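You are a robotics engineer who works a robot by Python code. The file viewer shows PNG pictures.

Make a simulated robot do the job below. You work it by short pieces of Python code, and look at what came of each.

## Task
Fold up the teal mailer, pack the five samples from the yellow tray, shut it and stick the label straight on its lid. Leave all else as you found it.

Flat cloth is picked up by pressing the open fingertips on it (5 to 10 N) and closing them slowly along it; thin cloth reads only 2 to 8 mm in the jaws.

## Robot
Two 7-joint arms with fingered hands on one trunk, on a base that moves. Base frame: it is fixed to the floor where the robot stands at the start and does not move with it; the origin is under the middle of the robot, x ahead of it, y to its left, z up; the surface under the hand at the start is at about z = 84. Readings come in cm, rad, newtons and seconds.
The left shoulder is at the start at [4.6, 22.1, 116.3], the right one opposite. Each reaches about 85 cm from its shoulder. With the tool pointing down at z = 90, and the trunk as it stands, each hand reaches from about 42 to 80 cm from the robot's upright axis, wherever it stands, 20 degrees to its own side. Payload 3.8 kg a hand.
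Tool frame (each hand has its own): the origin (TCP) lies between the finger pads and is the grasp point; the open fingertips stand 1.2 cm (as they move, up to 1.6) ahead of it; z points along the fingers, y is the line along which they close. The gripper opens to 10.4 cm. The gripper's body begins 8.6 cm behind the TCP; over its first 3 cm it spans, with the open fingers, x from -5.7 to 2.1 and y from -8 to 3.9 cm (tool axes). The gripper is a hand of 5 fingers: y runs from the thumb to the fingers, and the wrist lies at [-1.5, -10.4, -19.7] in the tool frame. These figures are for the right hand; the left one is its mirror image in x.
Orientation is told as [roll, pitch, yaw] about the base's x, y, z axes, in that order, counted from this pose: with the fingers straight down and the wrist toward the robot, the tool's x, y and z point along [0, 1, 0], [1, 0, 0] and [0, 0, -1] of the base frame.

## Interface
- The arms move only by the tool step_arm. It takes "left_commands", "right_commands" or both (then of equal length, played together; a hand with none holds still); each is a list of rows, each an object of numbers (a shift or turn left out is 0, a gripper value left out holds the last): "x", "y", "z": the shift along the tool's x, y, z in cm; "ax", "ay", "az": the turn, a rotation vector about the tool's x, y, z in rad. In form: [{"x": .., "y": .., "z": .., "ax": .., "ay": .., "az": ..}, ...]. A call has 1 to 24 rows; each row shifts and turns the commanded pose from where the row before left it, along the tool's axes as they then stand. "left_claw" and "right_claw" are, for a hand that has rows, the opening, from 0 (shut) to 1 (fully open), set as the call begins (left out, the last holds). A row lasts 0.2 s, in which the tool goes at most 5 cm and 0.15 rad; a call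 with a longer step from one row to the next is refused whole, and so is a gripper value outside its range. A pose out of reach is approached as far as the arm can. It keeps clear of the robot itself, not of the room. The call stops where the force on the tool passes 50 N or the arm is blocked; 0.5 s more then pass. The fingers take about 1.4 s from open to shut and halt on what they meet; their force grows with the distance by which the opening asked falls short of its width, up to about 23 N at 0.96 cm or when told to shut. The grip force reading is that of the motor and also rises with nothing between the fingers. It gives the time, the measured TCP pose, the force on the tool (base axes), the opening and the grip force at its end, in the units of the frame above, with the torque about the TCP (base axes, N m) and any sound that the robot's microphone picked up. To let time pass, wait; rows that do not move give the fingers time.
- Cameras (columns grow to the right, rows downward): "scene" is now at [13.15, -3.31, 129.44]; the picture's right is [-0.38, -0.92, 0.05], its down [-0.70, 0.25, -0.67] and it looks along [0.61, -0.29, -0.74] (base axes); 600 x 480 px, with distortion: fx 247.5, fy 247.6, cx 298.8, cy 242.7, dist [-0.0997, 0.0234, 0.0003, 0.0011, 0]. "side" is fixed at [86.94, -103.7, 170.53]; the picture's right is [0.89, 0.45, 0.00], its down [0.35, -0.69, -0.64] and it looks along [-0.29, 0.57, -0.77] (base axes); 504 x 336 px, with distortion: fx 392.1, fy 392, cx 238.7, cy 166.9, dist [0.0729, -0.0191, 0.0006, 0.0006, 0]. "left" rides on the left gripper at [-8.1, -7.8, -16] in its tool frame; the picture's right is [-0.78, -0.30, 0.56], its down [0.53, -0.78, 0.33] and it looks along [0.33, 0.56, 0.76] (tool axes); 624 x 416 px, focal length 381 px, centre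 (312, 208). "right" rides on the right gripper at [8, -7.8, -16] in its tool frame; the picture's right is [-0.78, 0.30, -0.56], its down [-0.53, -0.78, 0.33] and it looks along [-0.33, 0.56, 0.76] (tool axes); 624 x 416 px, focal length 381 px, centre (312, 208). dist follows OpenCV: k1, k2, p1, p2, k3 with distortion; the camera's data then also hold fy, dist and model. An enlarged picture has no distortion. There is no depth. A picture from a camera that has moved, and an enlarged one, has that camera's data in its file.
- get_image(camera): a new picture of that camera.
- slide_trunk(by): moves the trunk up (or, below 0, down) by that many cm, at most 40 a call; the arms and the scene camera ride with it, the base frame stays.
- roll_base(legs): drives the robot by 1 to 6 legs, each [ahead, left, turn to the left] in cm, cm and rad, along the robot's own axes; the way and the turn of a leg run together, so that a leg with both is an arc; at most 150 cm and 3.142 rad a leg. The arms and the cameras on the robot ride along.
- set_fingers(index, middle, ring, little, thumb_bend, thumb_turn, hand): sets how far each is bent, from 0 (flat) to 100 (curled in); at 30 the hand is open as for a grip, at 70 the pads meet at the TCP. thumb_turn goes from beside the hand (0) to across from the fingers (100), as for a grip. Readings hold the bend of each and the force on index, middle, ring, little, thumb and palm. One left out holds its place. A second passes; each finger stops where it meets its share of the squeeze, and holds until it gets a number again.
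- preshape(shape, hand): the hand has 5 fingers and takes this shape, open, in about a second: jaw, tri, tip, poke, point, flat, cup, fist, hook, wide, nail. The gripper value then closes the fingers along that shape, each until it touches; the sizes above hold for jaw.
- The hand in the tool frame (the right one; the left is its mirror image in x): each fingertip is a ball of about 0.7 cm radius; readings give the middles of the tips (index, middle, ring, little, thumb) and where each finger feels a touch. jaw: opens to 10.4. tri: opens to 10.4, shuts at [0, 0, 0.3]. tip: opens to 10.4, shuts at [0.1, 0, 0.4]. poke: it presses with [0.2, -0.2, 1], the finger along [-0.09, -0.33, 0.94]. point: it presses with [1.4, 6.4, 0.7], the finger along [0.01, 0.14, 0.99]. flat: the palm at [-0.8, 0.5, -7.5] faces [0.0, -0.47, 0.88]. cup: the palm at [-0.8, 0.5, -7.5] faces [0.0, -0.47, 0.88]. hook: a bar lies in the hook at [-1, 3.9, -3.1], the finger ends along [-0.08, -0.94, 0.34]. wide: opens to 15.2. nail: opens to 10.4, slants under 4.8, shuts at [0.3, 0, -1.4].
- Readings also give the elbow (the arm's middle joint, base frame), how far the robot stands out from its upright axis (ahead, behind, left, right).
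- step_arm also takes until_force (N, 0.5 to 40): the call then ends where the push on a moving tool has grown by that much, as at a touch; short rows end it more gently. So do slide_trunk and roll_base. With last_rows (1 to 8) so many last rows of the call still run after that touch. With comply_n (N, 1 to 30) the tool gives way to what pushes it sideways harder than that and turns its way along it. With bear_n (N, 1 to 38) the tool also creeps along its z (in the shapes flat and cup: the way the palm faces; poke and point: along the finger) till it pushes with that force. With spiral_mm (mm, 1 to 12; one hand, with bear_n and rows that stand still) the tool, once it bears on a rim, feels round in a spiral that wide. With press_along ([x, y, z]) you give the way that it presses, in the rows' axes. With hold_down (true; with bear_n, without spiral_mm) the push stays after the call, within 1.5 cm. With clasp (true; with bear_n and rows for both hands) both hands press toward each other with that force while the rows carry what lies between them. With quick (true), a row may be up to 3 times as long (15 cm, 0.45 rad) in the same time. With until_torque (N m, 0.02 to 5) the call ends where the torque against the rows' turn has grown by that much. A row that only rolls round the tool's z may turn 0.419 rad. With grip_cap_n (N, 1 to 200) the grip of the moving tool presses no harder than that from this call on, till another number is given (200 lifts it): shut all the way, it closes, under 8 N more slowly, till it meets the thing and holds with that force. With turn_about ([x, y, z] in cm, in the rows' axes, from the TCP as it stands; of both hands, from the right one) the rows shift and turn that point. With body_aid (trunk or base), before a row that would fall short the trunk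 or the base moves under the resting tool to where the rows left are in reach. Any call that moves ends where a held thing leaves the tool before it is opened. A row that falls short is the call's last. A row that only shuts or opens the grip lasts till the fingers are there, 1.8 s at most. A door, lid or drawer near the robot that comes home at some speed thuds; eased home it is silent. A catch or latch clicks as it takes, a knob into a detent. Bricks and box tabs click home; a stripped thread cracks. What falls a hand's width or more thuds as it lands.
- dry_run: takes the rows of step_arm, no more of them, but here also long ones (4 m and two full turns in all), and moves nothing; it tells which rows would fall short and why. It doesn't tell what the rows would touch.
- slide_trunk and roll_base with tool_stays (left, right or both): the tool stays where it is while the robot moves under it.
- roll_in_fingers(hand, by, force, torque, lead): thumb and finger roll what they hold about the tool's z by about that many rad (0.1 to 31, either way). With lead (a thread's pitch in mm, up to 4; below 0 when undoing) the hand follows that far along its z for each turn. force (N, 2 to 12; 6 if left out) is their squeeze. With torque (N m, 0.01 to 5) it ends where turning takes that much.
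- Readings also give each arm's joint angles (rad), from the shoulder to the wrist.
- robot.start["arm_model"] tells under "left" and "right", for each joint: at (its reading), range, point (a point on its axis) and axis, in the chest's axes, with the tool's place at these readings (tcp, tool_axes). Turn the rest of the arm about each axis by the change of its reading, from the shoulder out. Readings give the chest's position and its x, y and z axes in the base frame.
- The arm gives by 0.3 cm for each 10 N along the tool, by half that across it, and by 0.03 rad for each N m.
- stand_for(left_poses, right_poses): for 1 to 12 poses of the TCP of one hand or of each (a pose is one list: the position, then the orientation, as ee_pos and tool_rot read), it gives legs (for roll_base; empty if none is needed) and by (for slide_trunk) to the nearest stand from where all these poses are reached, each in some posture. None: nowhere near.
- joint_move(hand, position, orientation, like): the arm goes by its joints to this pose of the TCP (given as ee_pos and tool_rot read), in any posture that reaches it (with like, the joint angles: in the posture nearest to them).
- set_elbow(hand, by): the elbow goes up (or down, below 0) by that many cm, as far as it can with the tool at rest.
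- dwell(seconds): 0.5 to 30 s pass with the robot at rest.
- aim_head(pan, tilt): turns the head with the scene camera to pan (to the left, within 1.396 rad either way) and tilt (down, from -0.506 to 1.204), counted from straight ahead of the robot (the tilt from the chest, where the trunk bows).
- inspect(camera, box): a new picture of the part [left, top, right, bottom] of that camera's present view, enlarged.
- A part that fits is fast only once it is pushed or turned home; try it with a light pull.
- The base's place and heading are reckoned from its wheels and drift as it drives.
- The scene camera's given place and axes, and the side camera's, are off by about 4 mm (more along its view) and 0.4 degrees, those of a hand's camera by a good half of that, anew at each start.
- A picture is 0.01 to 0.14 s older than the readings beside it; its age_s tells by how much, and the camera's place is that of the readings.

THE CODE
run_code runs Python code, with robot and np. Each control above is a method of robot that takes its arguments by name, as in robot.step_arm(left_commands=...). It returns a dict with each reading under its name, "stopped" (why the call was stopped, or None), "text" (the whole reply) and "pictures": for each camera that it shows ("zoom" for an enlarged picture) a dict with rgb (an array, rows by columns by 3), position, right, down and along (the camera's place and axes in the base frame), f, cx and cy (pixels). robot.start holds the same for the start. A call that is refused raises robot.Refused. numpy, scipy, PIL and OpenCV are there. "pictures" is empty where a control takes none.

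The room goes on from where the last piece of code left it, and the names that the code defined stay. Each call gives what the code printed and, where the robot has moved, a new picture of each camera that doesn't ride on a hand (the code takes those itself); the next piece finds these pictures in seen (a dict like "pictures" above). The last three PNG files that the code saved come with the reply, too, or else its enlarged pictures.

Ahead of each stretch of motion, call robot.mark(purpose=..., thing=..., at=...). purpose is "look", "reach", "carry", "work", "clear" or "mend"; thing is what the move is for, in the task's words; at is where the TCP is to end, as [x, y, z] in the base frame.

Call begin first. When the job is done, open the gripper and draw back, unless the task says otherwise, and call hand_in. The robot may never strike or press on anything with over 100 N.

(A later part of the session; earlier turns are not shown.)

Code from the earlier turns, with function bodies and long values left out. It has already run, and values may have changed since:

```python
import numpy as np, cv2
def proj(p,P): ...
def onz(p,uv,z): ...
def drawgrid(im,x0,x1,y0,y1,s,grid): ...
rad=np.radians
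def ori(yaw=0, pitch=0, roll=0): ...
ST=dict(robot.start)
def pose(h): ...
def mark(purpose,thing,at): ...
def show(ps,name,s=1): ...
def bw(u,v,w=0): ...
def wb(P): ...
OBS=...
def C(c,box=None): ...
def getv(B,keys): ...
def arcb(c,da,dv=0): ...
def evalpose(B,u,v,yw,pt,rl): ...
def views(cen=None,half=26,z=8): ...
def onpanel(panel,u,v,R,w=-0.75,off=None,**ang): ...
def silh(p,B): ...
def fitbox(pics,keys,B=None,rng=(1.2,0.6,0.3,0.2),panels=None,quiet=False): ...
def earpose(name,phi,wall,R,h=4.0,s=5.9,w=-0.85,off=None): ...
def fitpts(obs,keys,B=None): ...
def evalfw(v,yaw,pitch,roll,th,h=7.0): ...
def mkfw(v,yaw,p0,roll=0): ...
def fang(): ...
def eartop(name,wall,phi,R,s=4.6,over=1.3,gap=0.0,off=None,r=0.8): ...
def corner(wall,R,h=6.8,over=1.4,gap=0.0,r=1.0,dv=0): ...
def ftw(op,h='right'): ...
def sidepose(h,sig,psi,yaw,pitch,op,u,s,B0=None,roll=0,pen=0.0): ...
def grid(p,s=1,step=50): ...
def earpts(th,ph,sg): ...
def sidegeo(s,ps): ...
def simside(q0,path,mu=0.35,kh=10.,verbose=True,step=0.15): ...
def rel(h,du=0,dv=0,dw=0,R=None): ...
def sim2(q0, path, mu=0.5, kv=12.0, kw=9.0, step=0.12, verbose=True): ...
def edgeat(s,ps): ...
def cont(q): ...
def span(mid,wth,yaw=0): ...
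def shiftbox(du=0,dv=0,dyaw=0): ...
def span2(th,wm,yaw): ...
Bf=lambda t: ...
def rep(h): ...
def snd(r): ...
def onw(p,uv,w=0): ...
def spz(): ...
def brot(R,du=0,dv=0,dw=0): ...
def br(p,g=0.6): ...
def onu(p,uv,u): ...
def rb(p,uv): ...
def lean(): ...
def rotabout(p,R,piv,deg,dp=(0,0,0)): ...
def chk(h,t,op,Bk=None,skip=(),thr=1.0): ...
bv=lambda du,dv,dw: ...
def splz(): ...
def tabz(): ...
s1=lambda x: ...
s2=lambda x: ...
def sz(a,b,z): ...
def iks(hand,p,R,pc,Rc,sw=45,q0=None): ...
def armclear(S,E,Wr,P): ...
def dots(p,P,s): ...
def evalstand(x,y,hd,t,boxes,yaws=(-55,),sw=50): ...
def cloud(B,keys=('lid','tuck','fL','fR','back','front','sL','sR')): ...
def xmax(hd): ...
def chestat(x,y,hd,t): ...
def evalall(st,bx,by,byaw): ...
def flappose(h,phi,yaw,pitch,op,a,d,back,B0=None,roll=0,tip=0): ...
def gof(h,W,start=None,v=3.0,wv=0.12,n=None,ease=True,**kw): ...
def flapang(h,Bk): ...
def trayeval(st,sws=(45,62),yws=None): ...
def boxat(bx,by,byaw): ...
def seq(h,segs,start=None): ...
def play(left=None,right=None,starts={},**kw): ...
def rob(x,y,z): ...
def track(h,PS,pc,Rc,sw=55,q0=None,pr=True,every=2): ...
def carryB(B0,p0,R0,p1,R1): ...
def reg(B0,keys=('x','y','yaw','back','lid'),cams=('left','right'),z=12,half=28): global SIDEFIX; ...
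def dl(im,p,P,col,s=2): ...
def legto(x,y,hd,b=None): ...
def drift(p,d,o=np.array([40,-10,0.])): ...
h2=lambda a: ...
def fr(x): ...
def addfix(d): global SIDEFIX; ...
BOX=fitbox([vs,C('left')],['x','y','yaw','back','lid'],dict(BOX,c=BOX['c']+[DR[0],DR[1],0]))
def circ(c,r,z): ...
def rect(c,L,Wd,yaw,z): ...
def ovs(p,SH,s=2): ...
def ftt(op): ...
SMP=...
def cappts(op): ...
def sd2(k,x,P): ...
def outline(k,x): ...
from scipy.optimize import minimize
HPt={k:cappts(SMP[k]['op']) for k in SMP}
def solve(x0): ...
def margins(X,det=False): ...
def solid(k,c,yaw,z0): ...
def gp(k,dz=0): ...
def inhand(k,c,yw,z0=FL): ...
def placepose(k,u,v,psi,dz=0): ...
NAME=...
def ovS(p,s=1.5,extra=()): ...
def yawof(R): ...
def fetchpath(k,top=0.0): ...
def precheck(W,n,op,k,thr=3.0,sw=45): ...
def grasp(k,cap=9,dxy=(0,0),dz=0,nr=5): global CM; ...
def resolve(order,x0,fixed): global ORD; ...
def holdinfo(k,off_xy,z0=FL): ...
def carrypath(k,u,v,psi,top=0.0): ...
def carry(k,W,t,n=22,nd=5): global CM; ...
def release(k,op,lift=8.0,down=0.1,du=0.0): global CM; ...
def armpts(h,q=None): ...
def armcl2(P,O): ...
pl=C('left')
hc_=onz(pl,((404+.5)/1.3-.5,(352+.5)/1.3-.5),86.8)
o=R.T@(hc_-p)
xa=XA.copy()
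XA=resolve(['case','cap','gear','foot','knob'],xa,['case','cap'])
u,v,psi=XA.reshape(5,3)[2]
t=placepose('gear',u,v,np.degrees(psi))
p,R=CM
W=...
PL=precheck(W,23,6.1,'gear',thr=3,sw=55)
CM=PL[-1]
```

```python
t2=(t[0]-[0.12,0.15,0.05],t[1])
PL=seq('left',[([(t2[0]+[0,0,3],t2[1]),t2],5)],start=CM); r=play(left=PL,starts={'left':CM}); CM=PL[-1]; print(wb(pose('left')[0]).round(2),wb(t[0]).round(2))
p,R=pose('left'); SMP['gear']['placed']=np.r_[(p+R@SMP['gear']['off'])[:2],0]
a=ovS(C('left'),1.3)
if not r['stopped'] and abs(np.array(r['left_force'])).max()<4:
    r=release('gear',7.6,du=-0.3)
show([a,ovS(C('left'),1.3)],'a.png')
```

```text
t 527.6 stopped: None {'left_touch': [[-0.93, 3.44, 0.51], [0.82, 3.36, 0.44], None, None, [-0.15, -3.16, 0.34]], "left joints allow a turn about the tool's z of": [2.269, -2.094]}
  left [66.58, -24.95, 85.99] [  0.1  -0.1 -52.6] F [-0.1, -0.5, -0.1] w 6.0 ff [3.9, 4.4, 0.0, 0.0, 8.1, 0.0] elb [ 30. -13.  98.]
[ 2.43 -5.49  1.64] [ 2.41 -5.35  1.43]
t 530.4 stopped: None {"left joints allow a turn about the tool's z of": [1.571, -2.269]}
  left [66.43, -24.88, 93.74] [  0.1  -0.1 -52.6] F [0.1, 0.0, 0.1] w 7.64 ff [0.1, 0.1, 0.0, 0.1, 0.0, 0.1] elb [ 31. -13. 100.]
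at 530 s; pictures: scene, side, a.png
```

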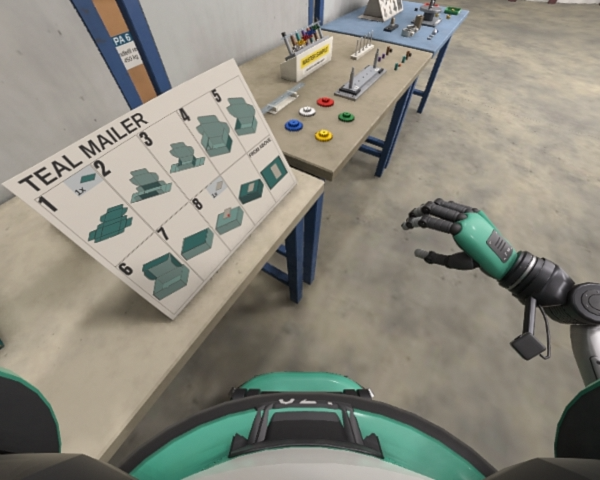

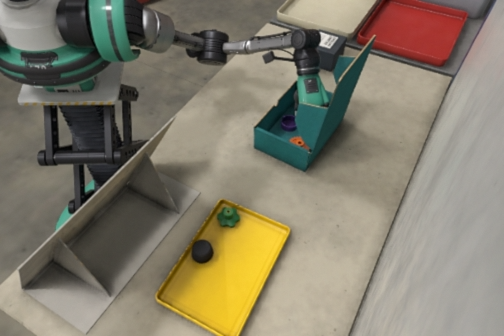

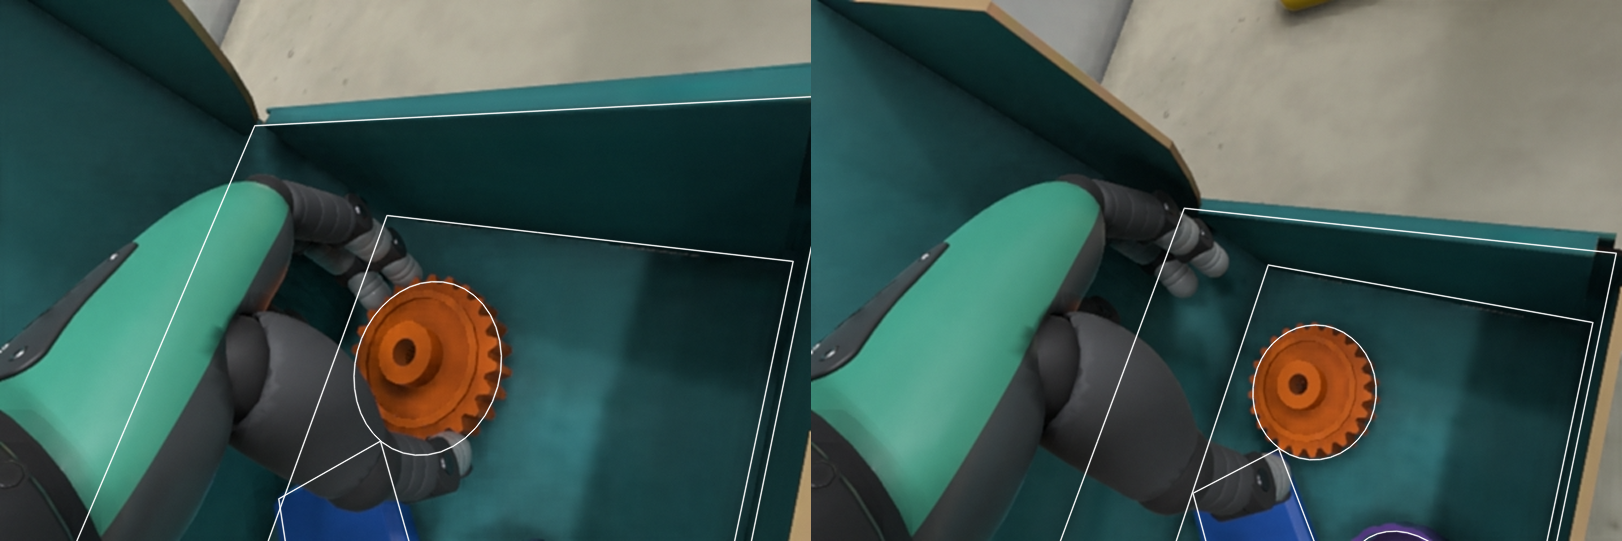

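```python
OBS['gear']=solid('gear',SMP['gear']['placed'],0,84.35)
for yw in(-90,-100):
    SMP['foot']['yaw']=yw; g=gp('foot')
    W=[(bw(-2.4,-4.6,12.0),ori(-56,0)),(bw(-7,-12.5,12.4),ori(-64,0)),(np.array([62,-48,95.5]),ori(-84,0)),(g[0]+[1.5,4,6.0],ori(yw+2,0)),(g[0]+[0,0,2.8],g[1])]
    PL=precheck(W+[g],19,6.1,'foot',thr=6,sw=55)
```

```text
{'fR': (1.7, 'f0a', 0), 'iR': (2.8, 'f1c', 4), 'pR': (2.7, 'f0c', 4), 'lid': (3.8, 'f3a', 0), 'sR': (2.8, 'f0c', 4), 'ebR': (4.6, 'f0c', 0), 'back': (4.9, 'f1b', 0), 'efR': (3.1, 'f1c', 4), 'arm-card': (7.1, 16), 'arm-box': (5.6, 9), 'front': (3.1, 'thc', 4), 'knob': (3.7, 'thc', 18), 'card': (3.0, 'cam', 16), 'tray': (1.6, 'f0c', 18)}
every row is in reach
{'fR': (1.7, 'f0a', 0), 'iR': (2.8, 'f1c', 4), 'pR': (2.7, 'f0c', 4), 'lid': (3.8, 'f3a', 0), 'sR': (2.8, 'f0c', 4), 'ebR': (4.6, 'f0c', 0), 'back': (4.9, 'f1b', 0), 'efR': (3.1, 'f1c', 4), 'arm-card': (7.9, 16), 'arm-box': (5.6, 9), 'front': (3.1, 'thc', 4), 'knob': (3.6, 'thc', 18), 'card': (4.4, 'cam', 16), 'tray': (1.0, 'f0c', 18)}
every row is in reach
at 530 s; pictures: scene, side
```

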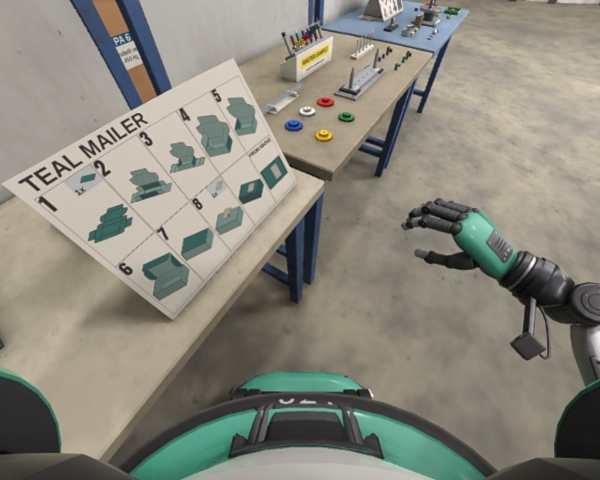

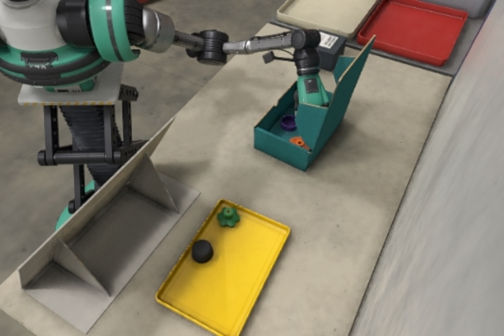

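```python
PL=seq('left',[(W,18)],start=CM); mark('reach',NAME['foot'],g[0])
r=play(left=PL,starts={'left':CM},left_claw=6.3/10.4); CM=PL[-1]; print(pose('left')[0]-CM[0],ST['left_joint angles'],ST['left_fingertips'],armcl2(armpts('left'),OBS['card']))
show([ovS(C('left'),1.3),ovS(C('side',[145,170,290,325]),1.3)],'a.png')
```

```text
t 534.7 stopped: None {"left joints allow a turn about the tool's z of": [0.873, -0.698]}
  left [58.47, -67.43, 89.7] [  -0.1   -0.2 -100.2] F [0.5, -0.1, -0.2] w 6.33 ff [0.1, 0.0, 0.0, 0.0, 0.0, 0.0] elb [ 47. -31. 122.]
[-0.079  0.146  0.05 ] [-0.733, 1.967, 0.436, 1.487, 2.459, -0.665, -0.949] [[-0.87, 3.85, 0.4], [0.9, 3.86, 0.41], [2.53, -0.7, -5.5], [3.67, -0.8, -6.13], [-0.07, -3.87, 0.34]] 10.51807505746322
at 535 s; pictures: scene, side, a.png
```

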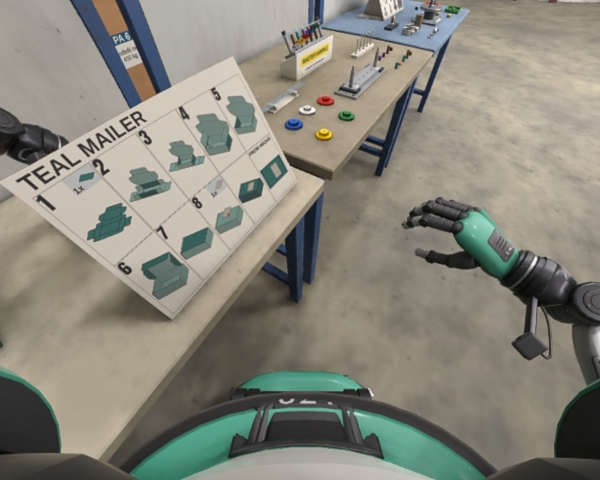

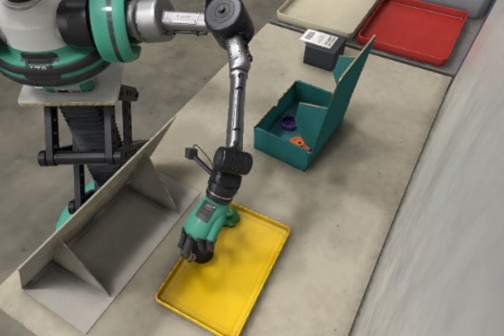

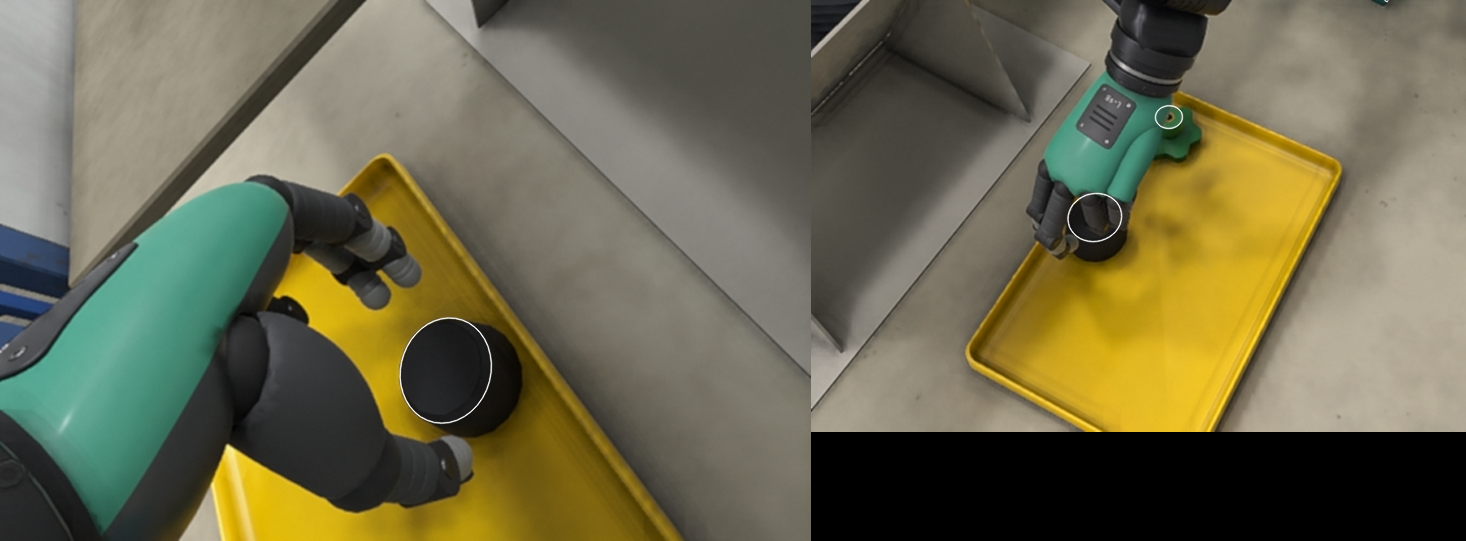

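```python
r=grasp('foot',cap=10,dz=-0.25,dxy=(0.05,-0.1))
T_=np.array([t_ for t_ in r['left_touch'] if t_ is not None]); oy=(T_[:-1,1].mean()+0.12+T_[-1,1])/2; print(oy)
holdinfo('foot',(0.0,oy))
xa=XA.copy(); xa[6:8]=wb(np.r_[SMP['gear']['placed'][:2],84.35])[:2]; SMP['foot']['gz']=2.05; XA=resolve(['case','cap','gear','foot','knob'],xa,['case','cap','gear'])
u,v,psi=XA.reshape(5,3)[3]; t=placepose('foot',u,v,np.degrees(psi)); p,R=CM
W=[(p+[0.3,0.2,3.8],R),(np.array([61,-61,94]),ori(-96,0)),(np.array([62,-46,97]),ori(-85,0)),(bw(-5.2,-12.5,13),ori(-72,0)),(t[0]+bv(0,0,8.5),t[1]),(t[0]+[0,0,3],t[1]),t]
PL=precheck(W,21,4.4,'foot',thr=5,sw=55)
show([ovS(C('left'),1.3)],'a.png')
```

```text
t 535.6 stopped: None {"left joints allow a turn about the tool's z of": [0.698, -0.698]}
  left [58.57, -67.54, 86.73] [  -0.1   -0.2 -100.2] F [-0.4, -0.8, 0.4] w 6.33 ff [0.1, 0.0, 0.0, 0.0, 0.0, 0.0] elb [ 48. -32. 121.]
t 537.9 stopped: None {'left_mean force': [0.13, -0.11, 0.31], 'left_touch': [[-0.85, 2.23, 0.53], [0.69, 2.24, 0.51], None, None, [-0.09, -2.42, 0.41]], 'right_mean force': [-0.07, 0.1, 0.12], "left joints allow a turn about the tool's z of": [0.698, -0.698]}
  left [58.53, -67.56, 86.74] [  -0.1   -0.2 -100.2] F [0.4, 0.7, 0.7] w 3.97 ff [4.9, 4.7, 0.0, 0.1, 9.3, 0.0] elb [ 48. -32. 121.]
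9.7 [[-0.85, 2.76, 0.4], [0.97, 2.7, 0.37], [2.48, -0.63, -6.37], [3.67, -0.59, -6.9], [-0.08, -3.05, 0.3]] [[-0.85, 2.23, 0.53], [0.69, 2.24, 0.51], None, None, [-0.09, -2.42, 0.41]]
-0.03249999999999975
[('case', 2.2, 3.1, -46), ('cap', -4.38, 1.25, -75), ('gear', 2.47, -5.54, -46), ('foot', -4.11, -6.07, -65), ('knob', -4.26, 7.81, -56)]
    {'foot wall': 0.61, 'foot hand-cap': 0.74, 'foot-gear': 0.76, 'knob side': 0.65, 'knob front': 0.69, 'knob wall': 0.58, 'knob flap': 0.94, 'knob-case': 0.64, 'knob hand-case': 0.57, 'knob hand-cap': 1.0}
{'tray': (2.1, 'f0c', 0), 'knob': (4.9, 'thc', 0), 'arm-card': (8.6, 0), 'arm-box': (6.1, 10), 'card': (4.6, 'cam', 2), 'fR': (1.9, 'f3a', 14), 'pR': (1.0, 'f0a', 19), 'sR': (1.6, 'f0a', 19), 'iR': (0.8, 'f0a', 19), 'efR': (1.4, 'f0a', 19), 'front': (1.1, 'tha', 20), 'ebR': (2.3, 'f1a', 20), 'cap': (1.2, 'thc', 20), 'gear': (1.1, 'f1c', 20)}
every row is in reach
at 538 s; pictures: scene, side, a.png
```

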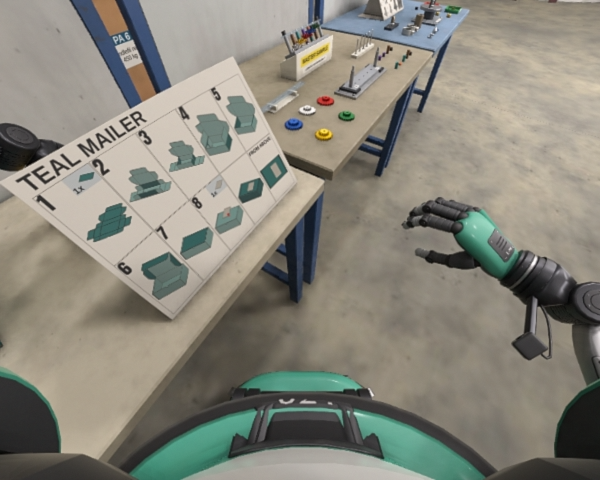

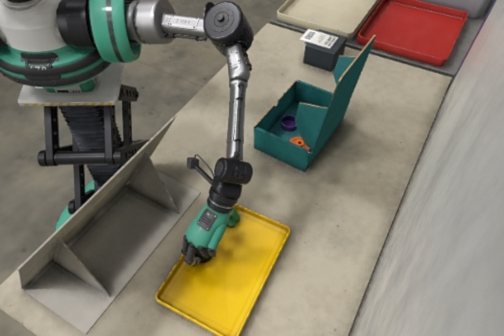

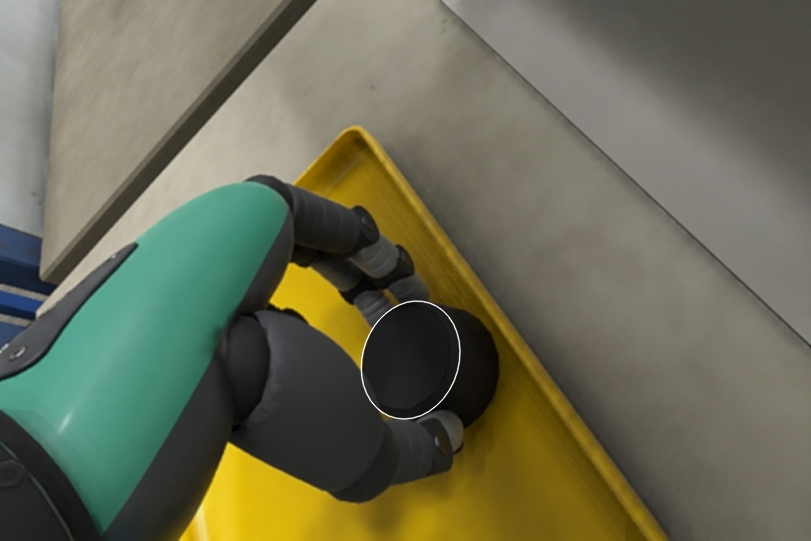

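```python
W1=W[:4]+[(t[0]+bv(0,0.3,9.0),t[1]),(t[0]+bv(0,0.3,5.0),t[1])]
PL=seq('left',[(W1,19)],start=CM); mark('carry',NAME['foot'],t[0]); r=play(left=PL,starts={'left':CM}); CM=PL[-1]; e=pose('left')[0]-CM[0]; print(e,ST['left_joint angles'])
a=ovS(C('left'),1.3)
if not r['stopped'] and np.linalg.norm(e[:2])<0.4 and ST['left_gripper_width']>3.5:
    t2=(t[0]-[e[0]*0.5,e[1]*0.5,0.1],t[1]); PL=seq('left',[([t2],4)],start=CM); r=play(left=PL,starts={'left':CM}); CM=PL[-1]; print(wb(pose('left')[0]).round(2),wb(t[0]).round(2))
    p,R=pose('left'); SMP['foot']['placed']=np.r_[(p+R@SMP['foot']['off'])[:2],0]
show([ovS(C('left'),1.3),ovS(views(cen=BOX['c']+[0,0,6],half=16)[0],1.3)],'a.png')
```

```text
t 542.2 stopped: None {'left_touch': [[-0.84, 2.3, 0.48], [0.69, 2.18, 0.51], None, None, [-0.15, -2.39, 0.42]], "left joints allow a turn about the tool's z of": [1.571, -2.094]}
  left [60.11, -24.47, 91.66] [ -0.1  -0.2 -71.4] F [0.1, 0.7, -0.9] w 3.96 ff [4.6, 4.6, 0.1, 0.1, 8.8, 0.0] elb [ 28. -12.  98.]
[0.055 0.056 0.17 ] [-0.585, 0.585, 1.443, 1.754, 1.466, -1.676, -0.929]
t 543.3 stopped: None {'left_touch': [[-0.8, 2.3, 0.53], [0.76, 2.15, 0.45], None, None, [-0.09, -2.43, 0.44]], "left joints allow a turn about the tool's z of": [2.269, -5.061]}
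  left [60.05, -24.83, 86.61] [  0.1  -0.2 -71.4] F [0.1, -0.2, 2.2] w 3.97 ff [4.7, 4.8, 0.0, 0.0, 9.3, 0.1] elb [ 27. -13.  97.]
[-4.07 -6.1   2.26] [-4.1  -6.1   2.14]
at 543 s; pictures: scene, side, a.png
```

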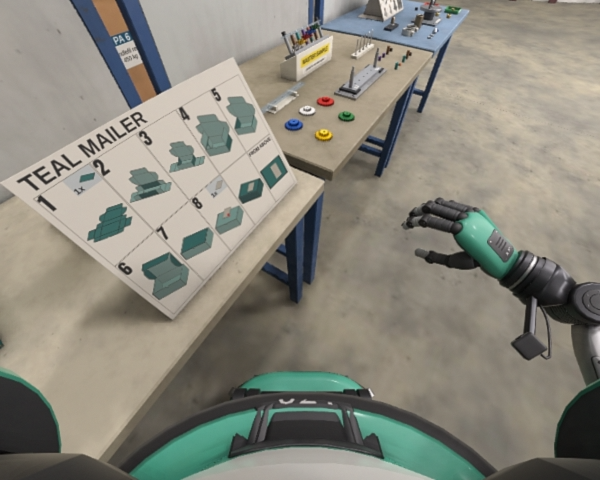

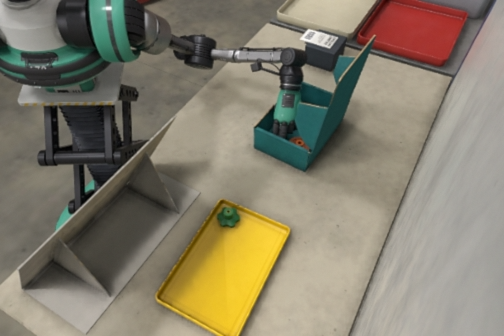

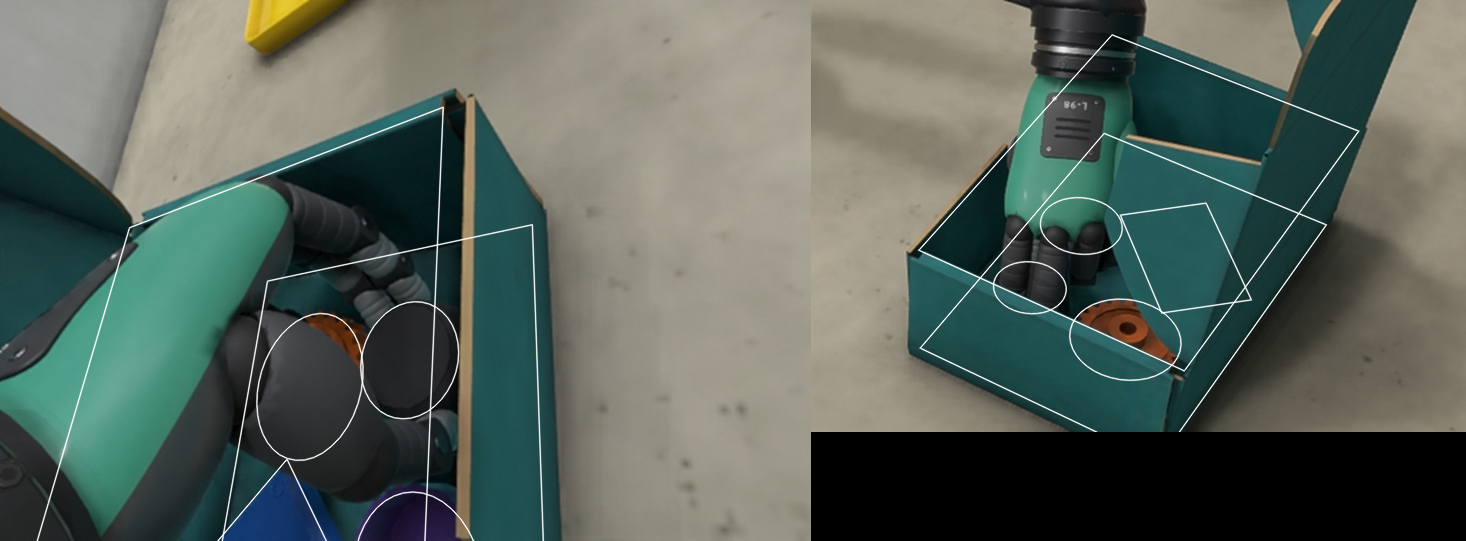

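```python
r=release('foot',5.6,lift=8.5,down=0.0); OBS['foot']=solid('foot',SMP['foot']['placed'],0,84.35)
show([ovS(C('left'),1.3),ovS(views(cen=BOX['c']+[0,0,6],half=16)[0],1.3)],'a.png')
SMP['knob']['yaw']=-88; g=gp('knob'); print(g[0])
W=[(bw(-4.4,-11,12.4),ori(-74,0)),(np.array([60.3,-44,95]),ori(-84,0)),(g[0]+[0.2,2,5.0],g[1]),(g[0]+[0,0,2.4],g[1])]
PL=precheck(W+[g],14,4.2,'knob',thr=6,sw=45)
```

```text
t 546.0 stopped: None {"left joints allow a turn about the tool's z of": [1.222, -2.443]}
  left [60.13, -24.76, 95.03] [  0.1  -0.2 -71.4] F [-0.1, -1.3, -0.3] w 5.62 ff [0.0, 0.0, 0.0, 0.0, 0.0, 0.0] elb [ 29. -12.  99.]
[ 59.653 -56.333  87.55 ]
{'iR': (2.2, 'f0c', 0), 'pR': (2.2, 'f0c', 0), 'fR': (1.1, 'palm3', 2), 'sR': (2.6, 'f0c', 1), 'efR': (2.8, 'f0c', 0), 'front': (3.9, 'thc', 0), 'ebR': (5.1, 'f1c', 0), 'arm-card': (11.0, 12), 'arm-box': (5.0, 6), 'card': (4.1, 'cam', 11), 'tray': (0.3, 'thc', 13)}
every row is in reach
at 546 s; pictures: scene, side, a.png
```

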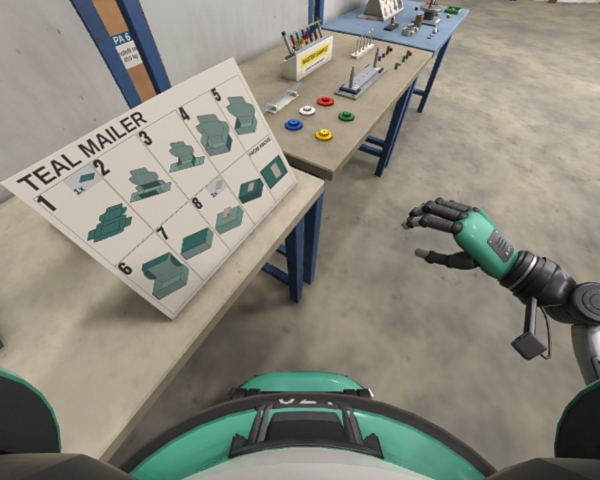

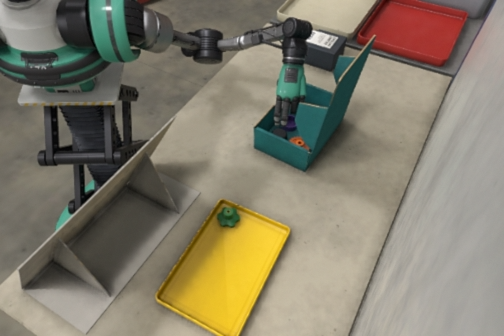

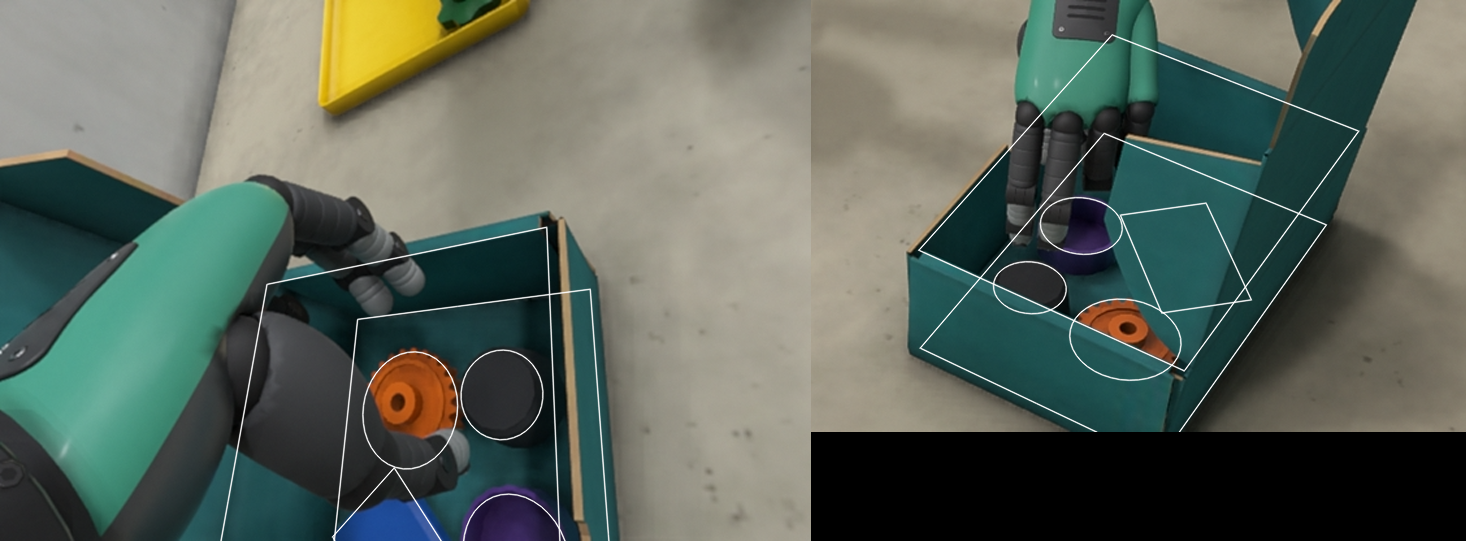

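```python
W=[(bw(-6.3,-10.5,12.4),ori(-74,0)),(np.array([59.3,-44,95]),ori(-85,0)),(g[0]+[0.2,2,5.0],g[1]),(g[0]+[0,0,2.3],g[1])]
PL=precheck(W,12,4.0,'knob',thr=5,sw=45); mark('reach',NAME['knob'],g[0])
r=play(left=PL,starts={'left':CM},left_claw=4.0/10.4); CM=PL[-1]; print(pose('left')[0]-CM[0],ST['left_joint angles'],ST['left_fingertips'])
show([ovS(C('left'),1.3),ovS(C('side',[145,150,290,305]),1.3)],'a.png')
```

```text
{'pR': (2.3, 'f0c', 0), 'iR': (2.4, 'f0c', 0), 'sR': (2.8, 'f0c', 0), 'efR': (3.0, 'f0c', 0), 'fR': (2.8, 'palm3', 2), 'front': (3.3, 'thc', 0), 'arm-card': (11.0, 11), 'arm-box': (5.5, 6), 'tray': (2.5, 'thc', 11), 'card': (4.4, 'cam', 11)}
every row is in reach
t 549.0 stopped: None {"left joints allow a turn about the tool's z of": [2.618, -3.142]}
  left [59.73, -56.36, 90.23] [ -0.1   0.  -88. ] F [-0.2, -0.1, 0.1] w 4.0 ff [0.0, 0.0, 0.0, 0.0, 0.0, 0.0] elb [ 42. -19. 106.]
  off target left [ 0.08 -0.03  0.38]
[ 0.077 -0.027  0.38 ] [-0.255, 1.168, 0.508, 1.744, 1.534, -1.159, -0.538] [[-0.86, 2.71, 0.37], [0.87, 2.71, 0.49], [2.56, -0.72, -5.47], [3.69, -0.85, -6.21], [0.0, -2.89, 0.34]]
at 549 s; pictures: scene, side, a.png
```

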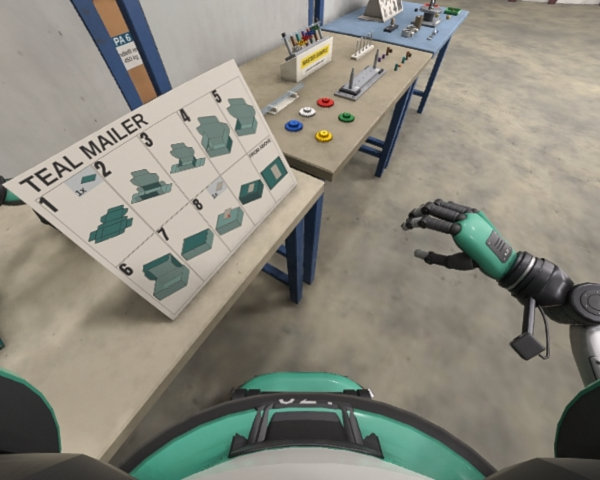

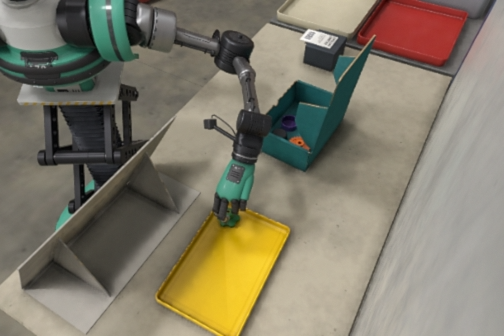

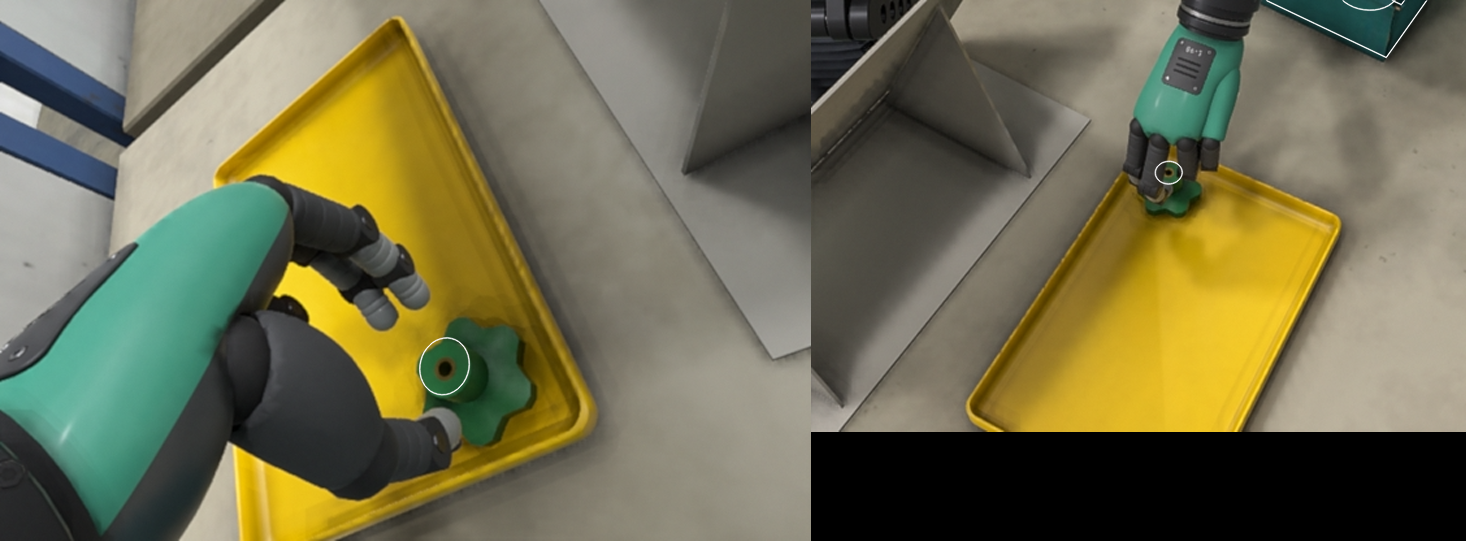

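```python
r=grasp('knob',cap=9,dz=-0.25,dxy=(-0.05,0.05))
pl=C('left',[280,200,460,380]); show([ovS(pl,1.3)],'a.png')
```

```text
t 550.0 stopped: None {"left joints allow a turn about the tool's z of": [2.618, -3.142]}
  left [59.71, -56.16, 87.3] [ -0.1  -0.1 -88. ] F [-0.3, -0.7, -0.2] w 4.0 ff [0.0, 0.0, 0.0, 0.0, 0.0, 0.0] elb [ 42. -19. 105.]
t 551.4 stopped: None {'left_mean force': [-0.05, -0.12, 0.97], 'left_touch': [[-0.73, 1.73, 0.73], [0.48, 1.99, 1.17], None, None, [-0.03, -1.93, 0.58]], 'right_mean force': [-0.21, 0.12, -0.26], "left joints allow a turn about the tool's z of": [2.618, -3.142]}
  left [59.61, -56.14, 87.6] [ -0.1  -0.1 -88. ] F [-0.2, 0.0, 2.9] w 3.15 ff [1.7, 2.4, 0.0, 0.0, 4.1, 0.0] elb [ 42. -19. 105.]
5.2 [[-0.86, 2.08, 0.39], [0.96, 2.25, 0.31], [2.52, -0.64, -6.05], [3.6, -0.74, -6.54], [-0.03, -2.41, 0.26]] [[-0.73, 1.73, 0.73], [0.48, 1.99, 1.17], None, None, [-0.03, -1.93, 0.58]]
at 551 s; pictures: scene, side, a.png
```

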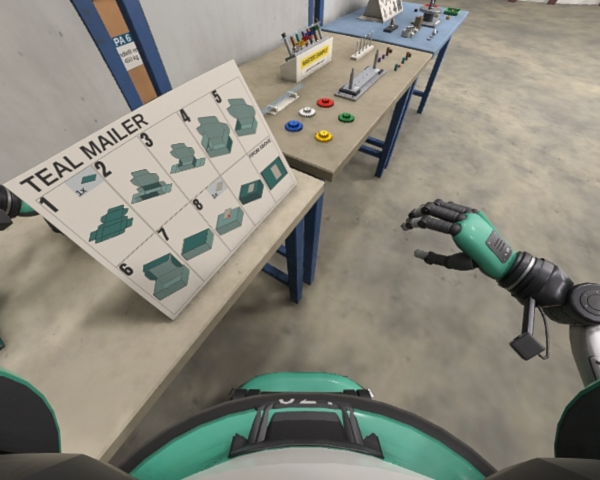

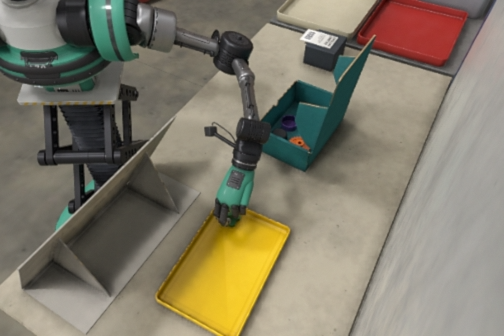

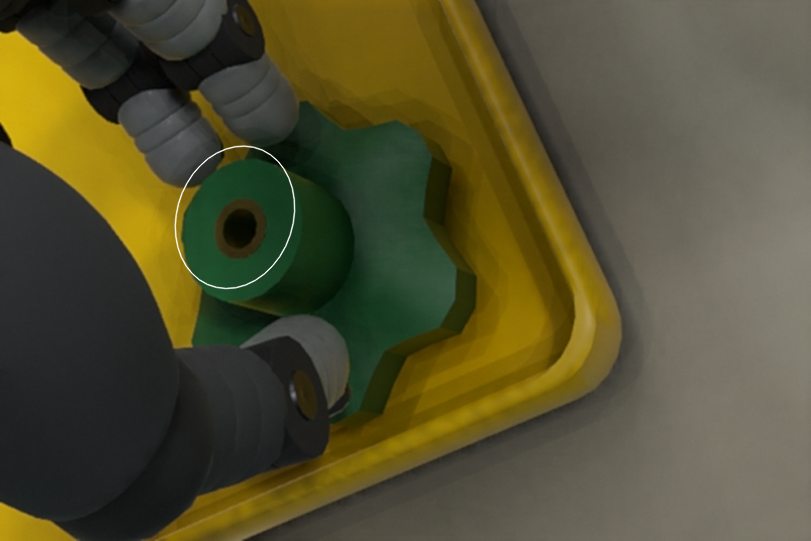

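```python
pl=C('left',[350,230,440,320]); show([pl],'a.png',2)
p,R=pose('left'); kc=onz(C('left',[280,200,460,380]),(240/1.3,228/1.3),87.95); print(kc,R.T@(kc-p))
def topview(p,z,x0,x1,y0,y1,s=60):
    X,Y=np.meshgrid(np.arange(x1,x0,-1/s),np.arange(y1,y0,-1/s),indexing='ij'); q=proj(p,np.stack([X,Y,np.full_like(X,z)],-1)).astype(np.float32)
    return drawgrid(cv2.remap(p['rgb'],q[...,0],q[...,1],cv2.INTER_CUBIC),x0,x1,y0,y1,s,1)
pw=C('left',[280,200,460,380])
show([topview(pw,84.6,54.5,64.5,-61.5,-51.5),topview(pw,85.6,54.5,64.5,-61.5,-51.5)],'b.png')
```

```text
[ 59.587 -56.059  87.95 ] [-0.021 -0.082 -0.35 ]
at 551 s; pictures: a.png, b.png
```

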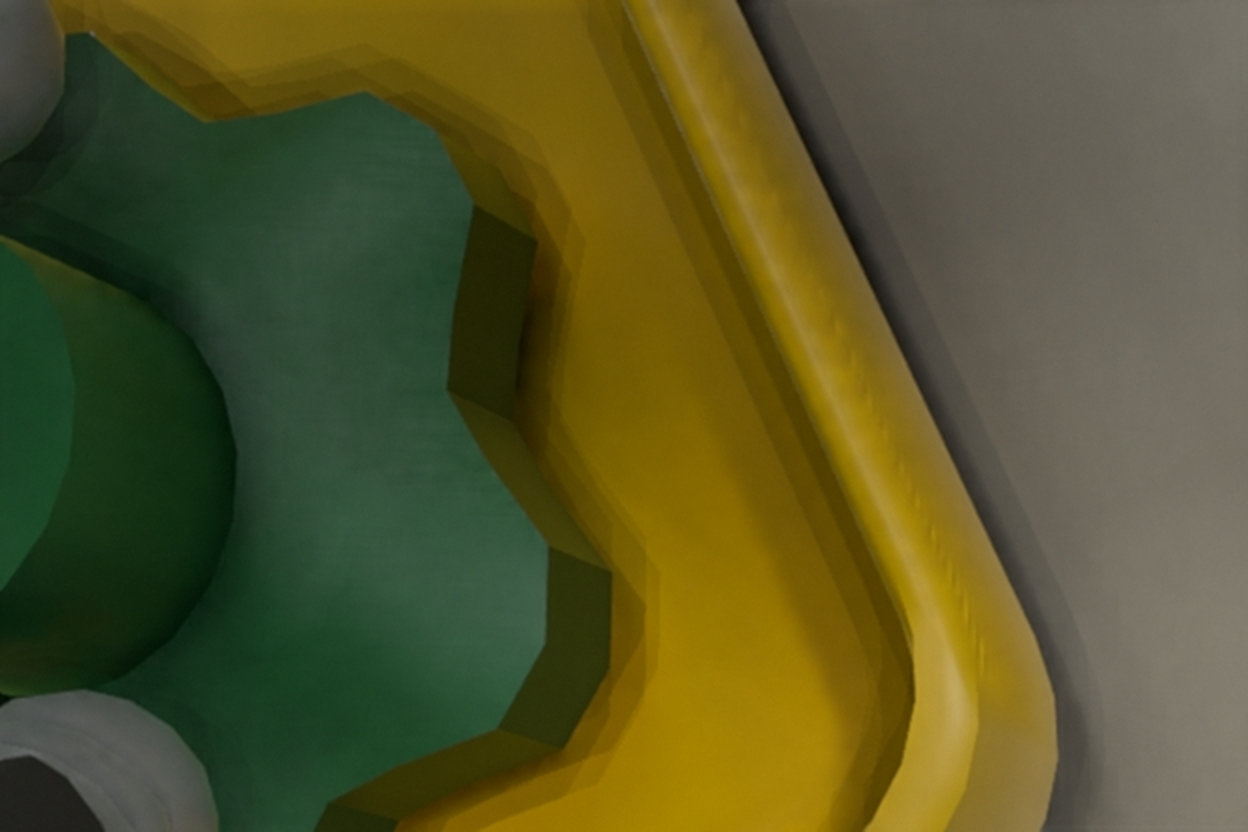

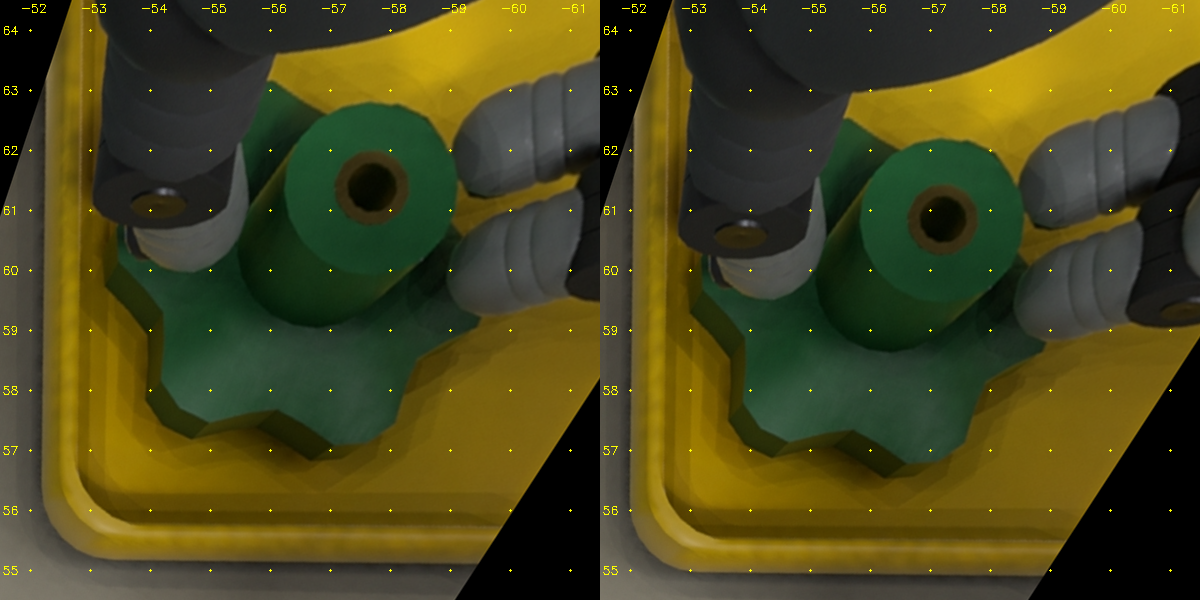

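```python
xa=XA.copy(); xa[9:11]=wb(np.r_[SMP['foot']['placed'][:2],84.35])[:2]; ORD=['case','cap','gear','foot','knob']
SMP['knob'].update(size=5.5,op=6.3,R=2.92); HPt['knob']=cappts(6.3)
for drop in(0,0.5,1.0,1.4):
    SMP['knob']['gz']=1.2+drop; best=[]
    for u0,v0 in[(-4,7.8),(4.5,8.5),(-3,8)]:
        for ps in(-90,-60,-30,0,30):
            def f(z):
                X=xa.copy(); X[12:]=z; M=margins(X,True); return np.array([v for k,v in M.items() if k.startswith('knob')])
            s=minimize(lambda z:np.log(np.exp(-f(z)*8).sum())/8,[u0,v0,rad(ps)],bounds=[(-6,6),(-10,10),(rad(-100),rad(35))],method='SLSQP'); best.append((f(s.x).min(),s.x))
    best.sort(key=lambda a:-a[0]); m_,z=best[0]; X=xa.copy(); X[12:]=z
    print(drop,round(m_,2),z[:2].round(2),round(np.degrees(z[2])),{k:round(float(v),2) for k,v in margins(X,True).items() if k.startswith('knob') and v<0.8})
```

```text
0 -0.23 [-4.31  6.59] 35 {'knob front': 0.69, 'knob wall': -0.23, 'knob-case': -0.14, 'knob hand-case': 0.44, 'knob-cap': -0.06}
0.5 -0.22 [-4.33  6.59] 35 {'knob front': 0.67, 'knob wall': -0.22, 'knob-case': -0.13, 'knob hand-case': 0.55, 'knob-cap': -0.07}
1.0 -0.19 [-4.33  6.63] 35 {'knob front': 0.67, 'knob wall': -0.19, 'knob-case': -0.11, 'knob hand-case': 0.6, 'knob-cap': -0.02}
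1.4 -0.09 [-3.82  7.78] -47 {'knob side': 0.73, 'knob wall': 0.29, 'knob flap': 0.53, 'knob-case': 0.36, 'knob hand-case': -0.09}
at 551 s; pictures: none, as the robot has not moved
```

```python
t=(CM[0]+[2.7,-3.4,0.2],CM[1]); mark('mend',NAME['knob'],t[0])
PL=seq('left',[([t],5)],start=CM); r=play(left=PL,starts={'left':CM}); CM=PL[-1]; print(pose('left')[0]-CM[0],r.get('left_touch'))
pw=C('left',[260,180,480,400]); zs=C('side',[165,180,310,335])
show([topview(pw,85.6,57,67,-65,-55),ovs(zs,[OBS['tray'][:100:2],OBS['tray'][100::2]],1.5)],'b.png'); show([pw],'a.png',1.5)
```

```text
t 552.8 stopped: None {'left_touch': [[-0.6, 1.45, 0.62], [0.36, 1.88, 1.13], None, None, [0.11, -1.64, 0.64]], "left joints allow a turn about the tool's z of": [2.269, -0.873]}
  left [62.4, -59.47, 87.73] [ -0.1  -0.1 -88. ] F [0.2, 0.2, 1.1] w 2.93 ff [0.9, 2.3, 0.1, 0.0, 3.1, 0.0] elb [ 44. -22. 108.]
  off target left [0.1  0.21 0.23]
[0.097 0.213 0.23 ] [[-0.6, 1.45, 0.62], [0.36, 1.88, 1.13], None, None, [0.11, -1.64, 0.64]]
at 553 s; pictures: scene, side, b.png, a.png
```

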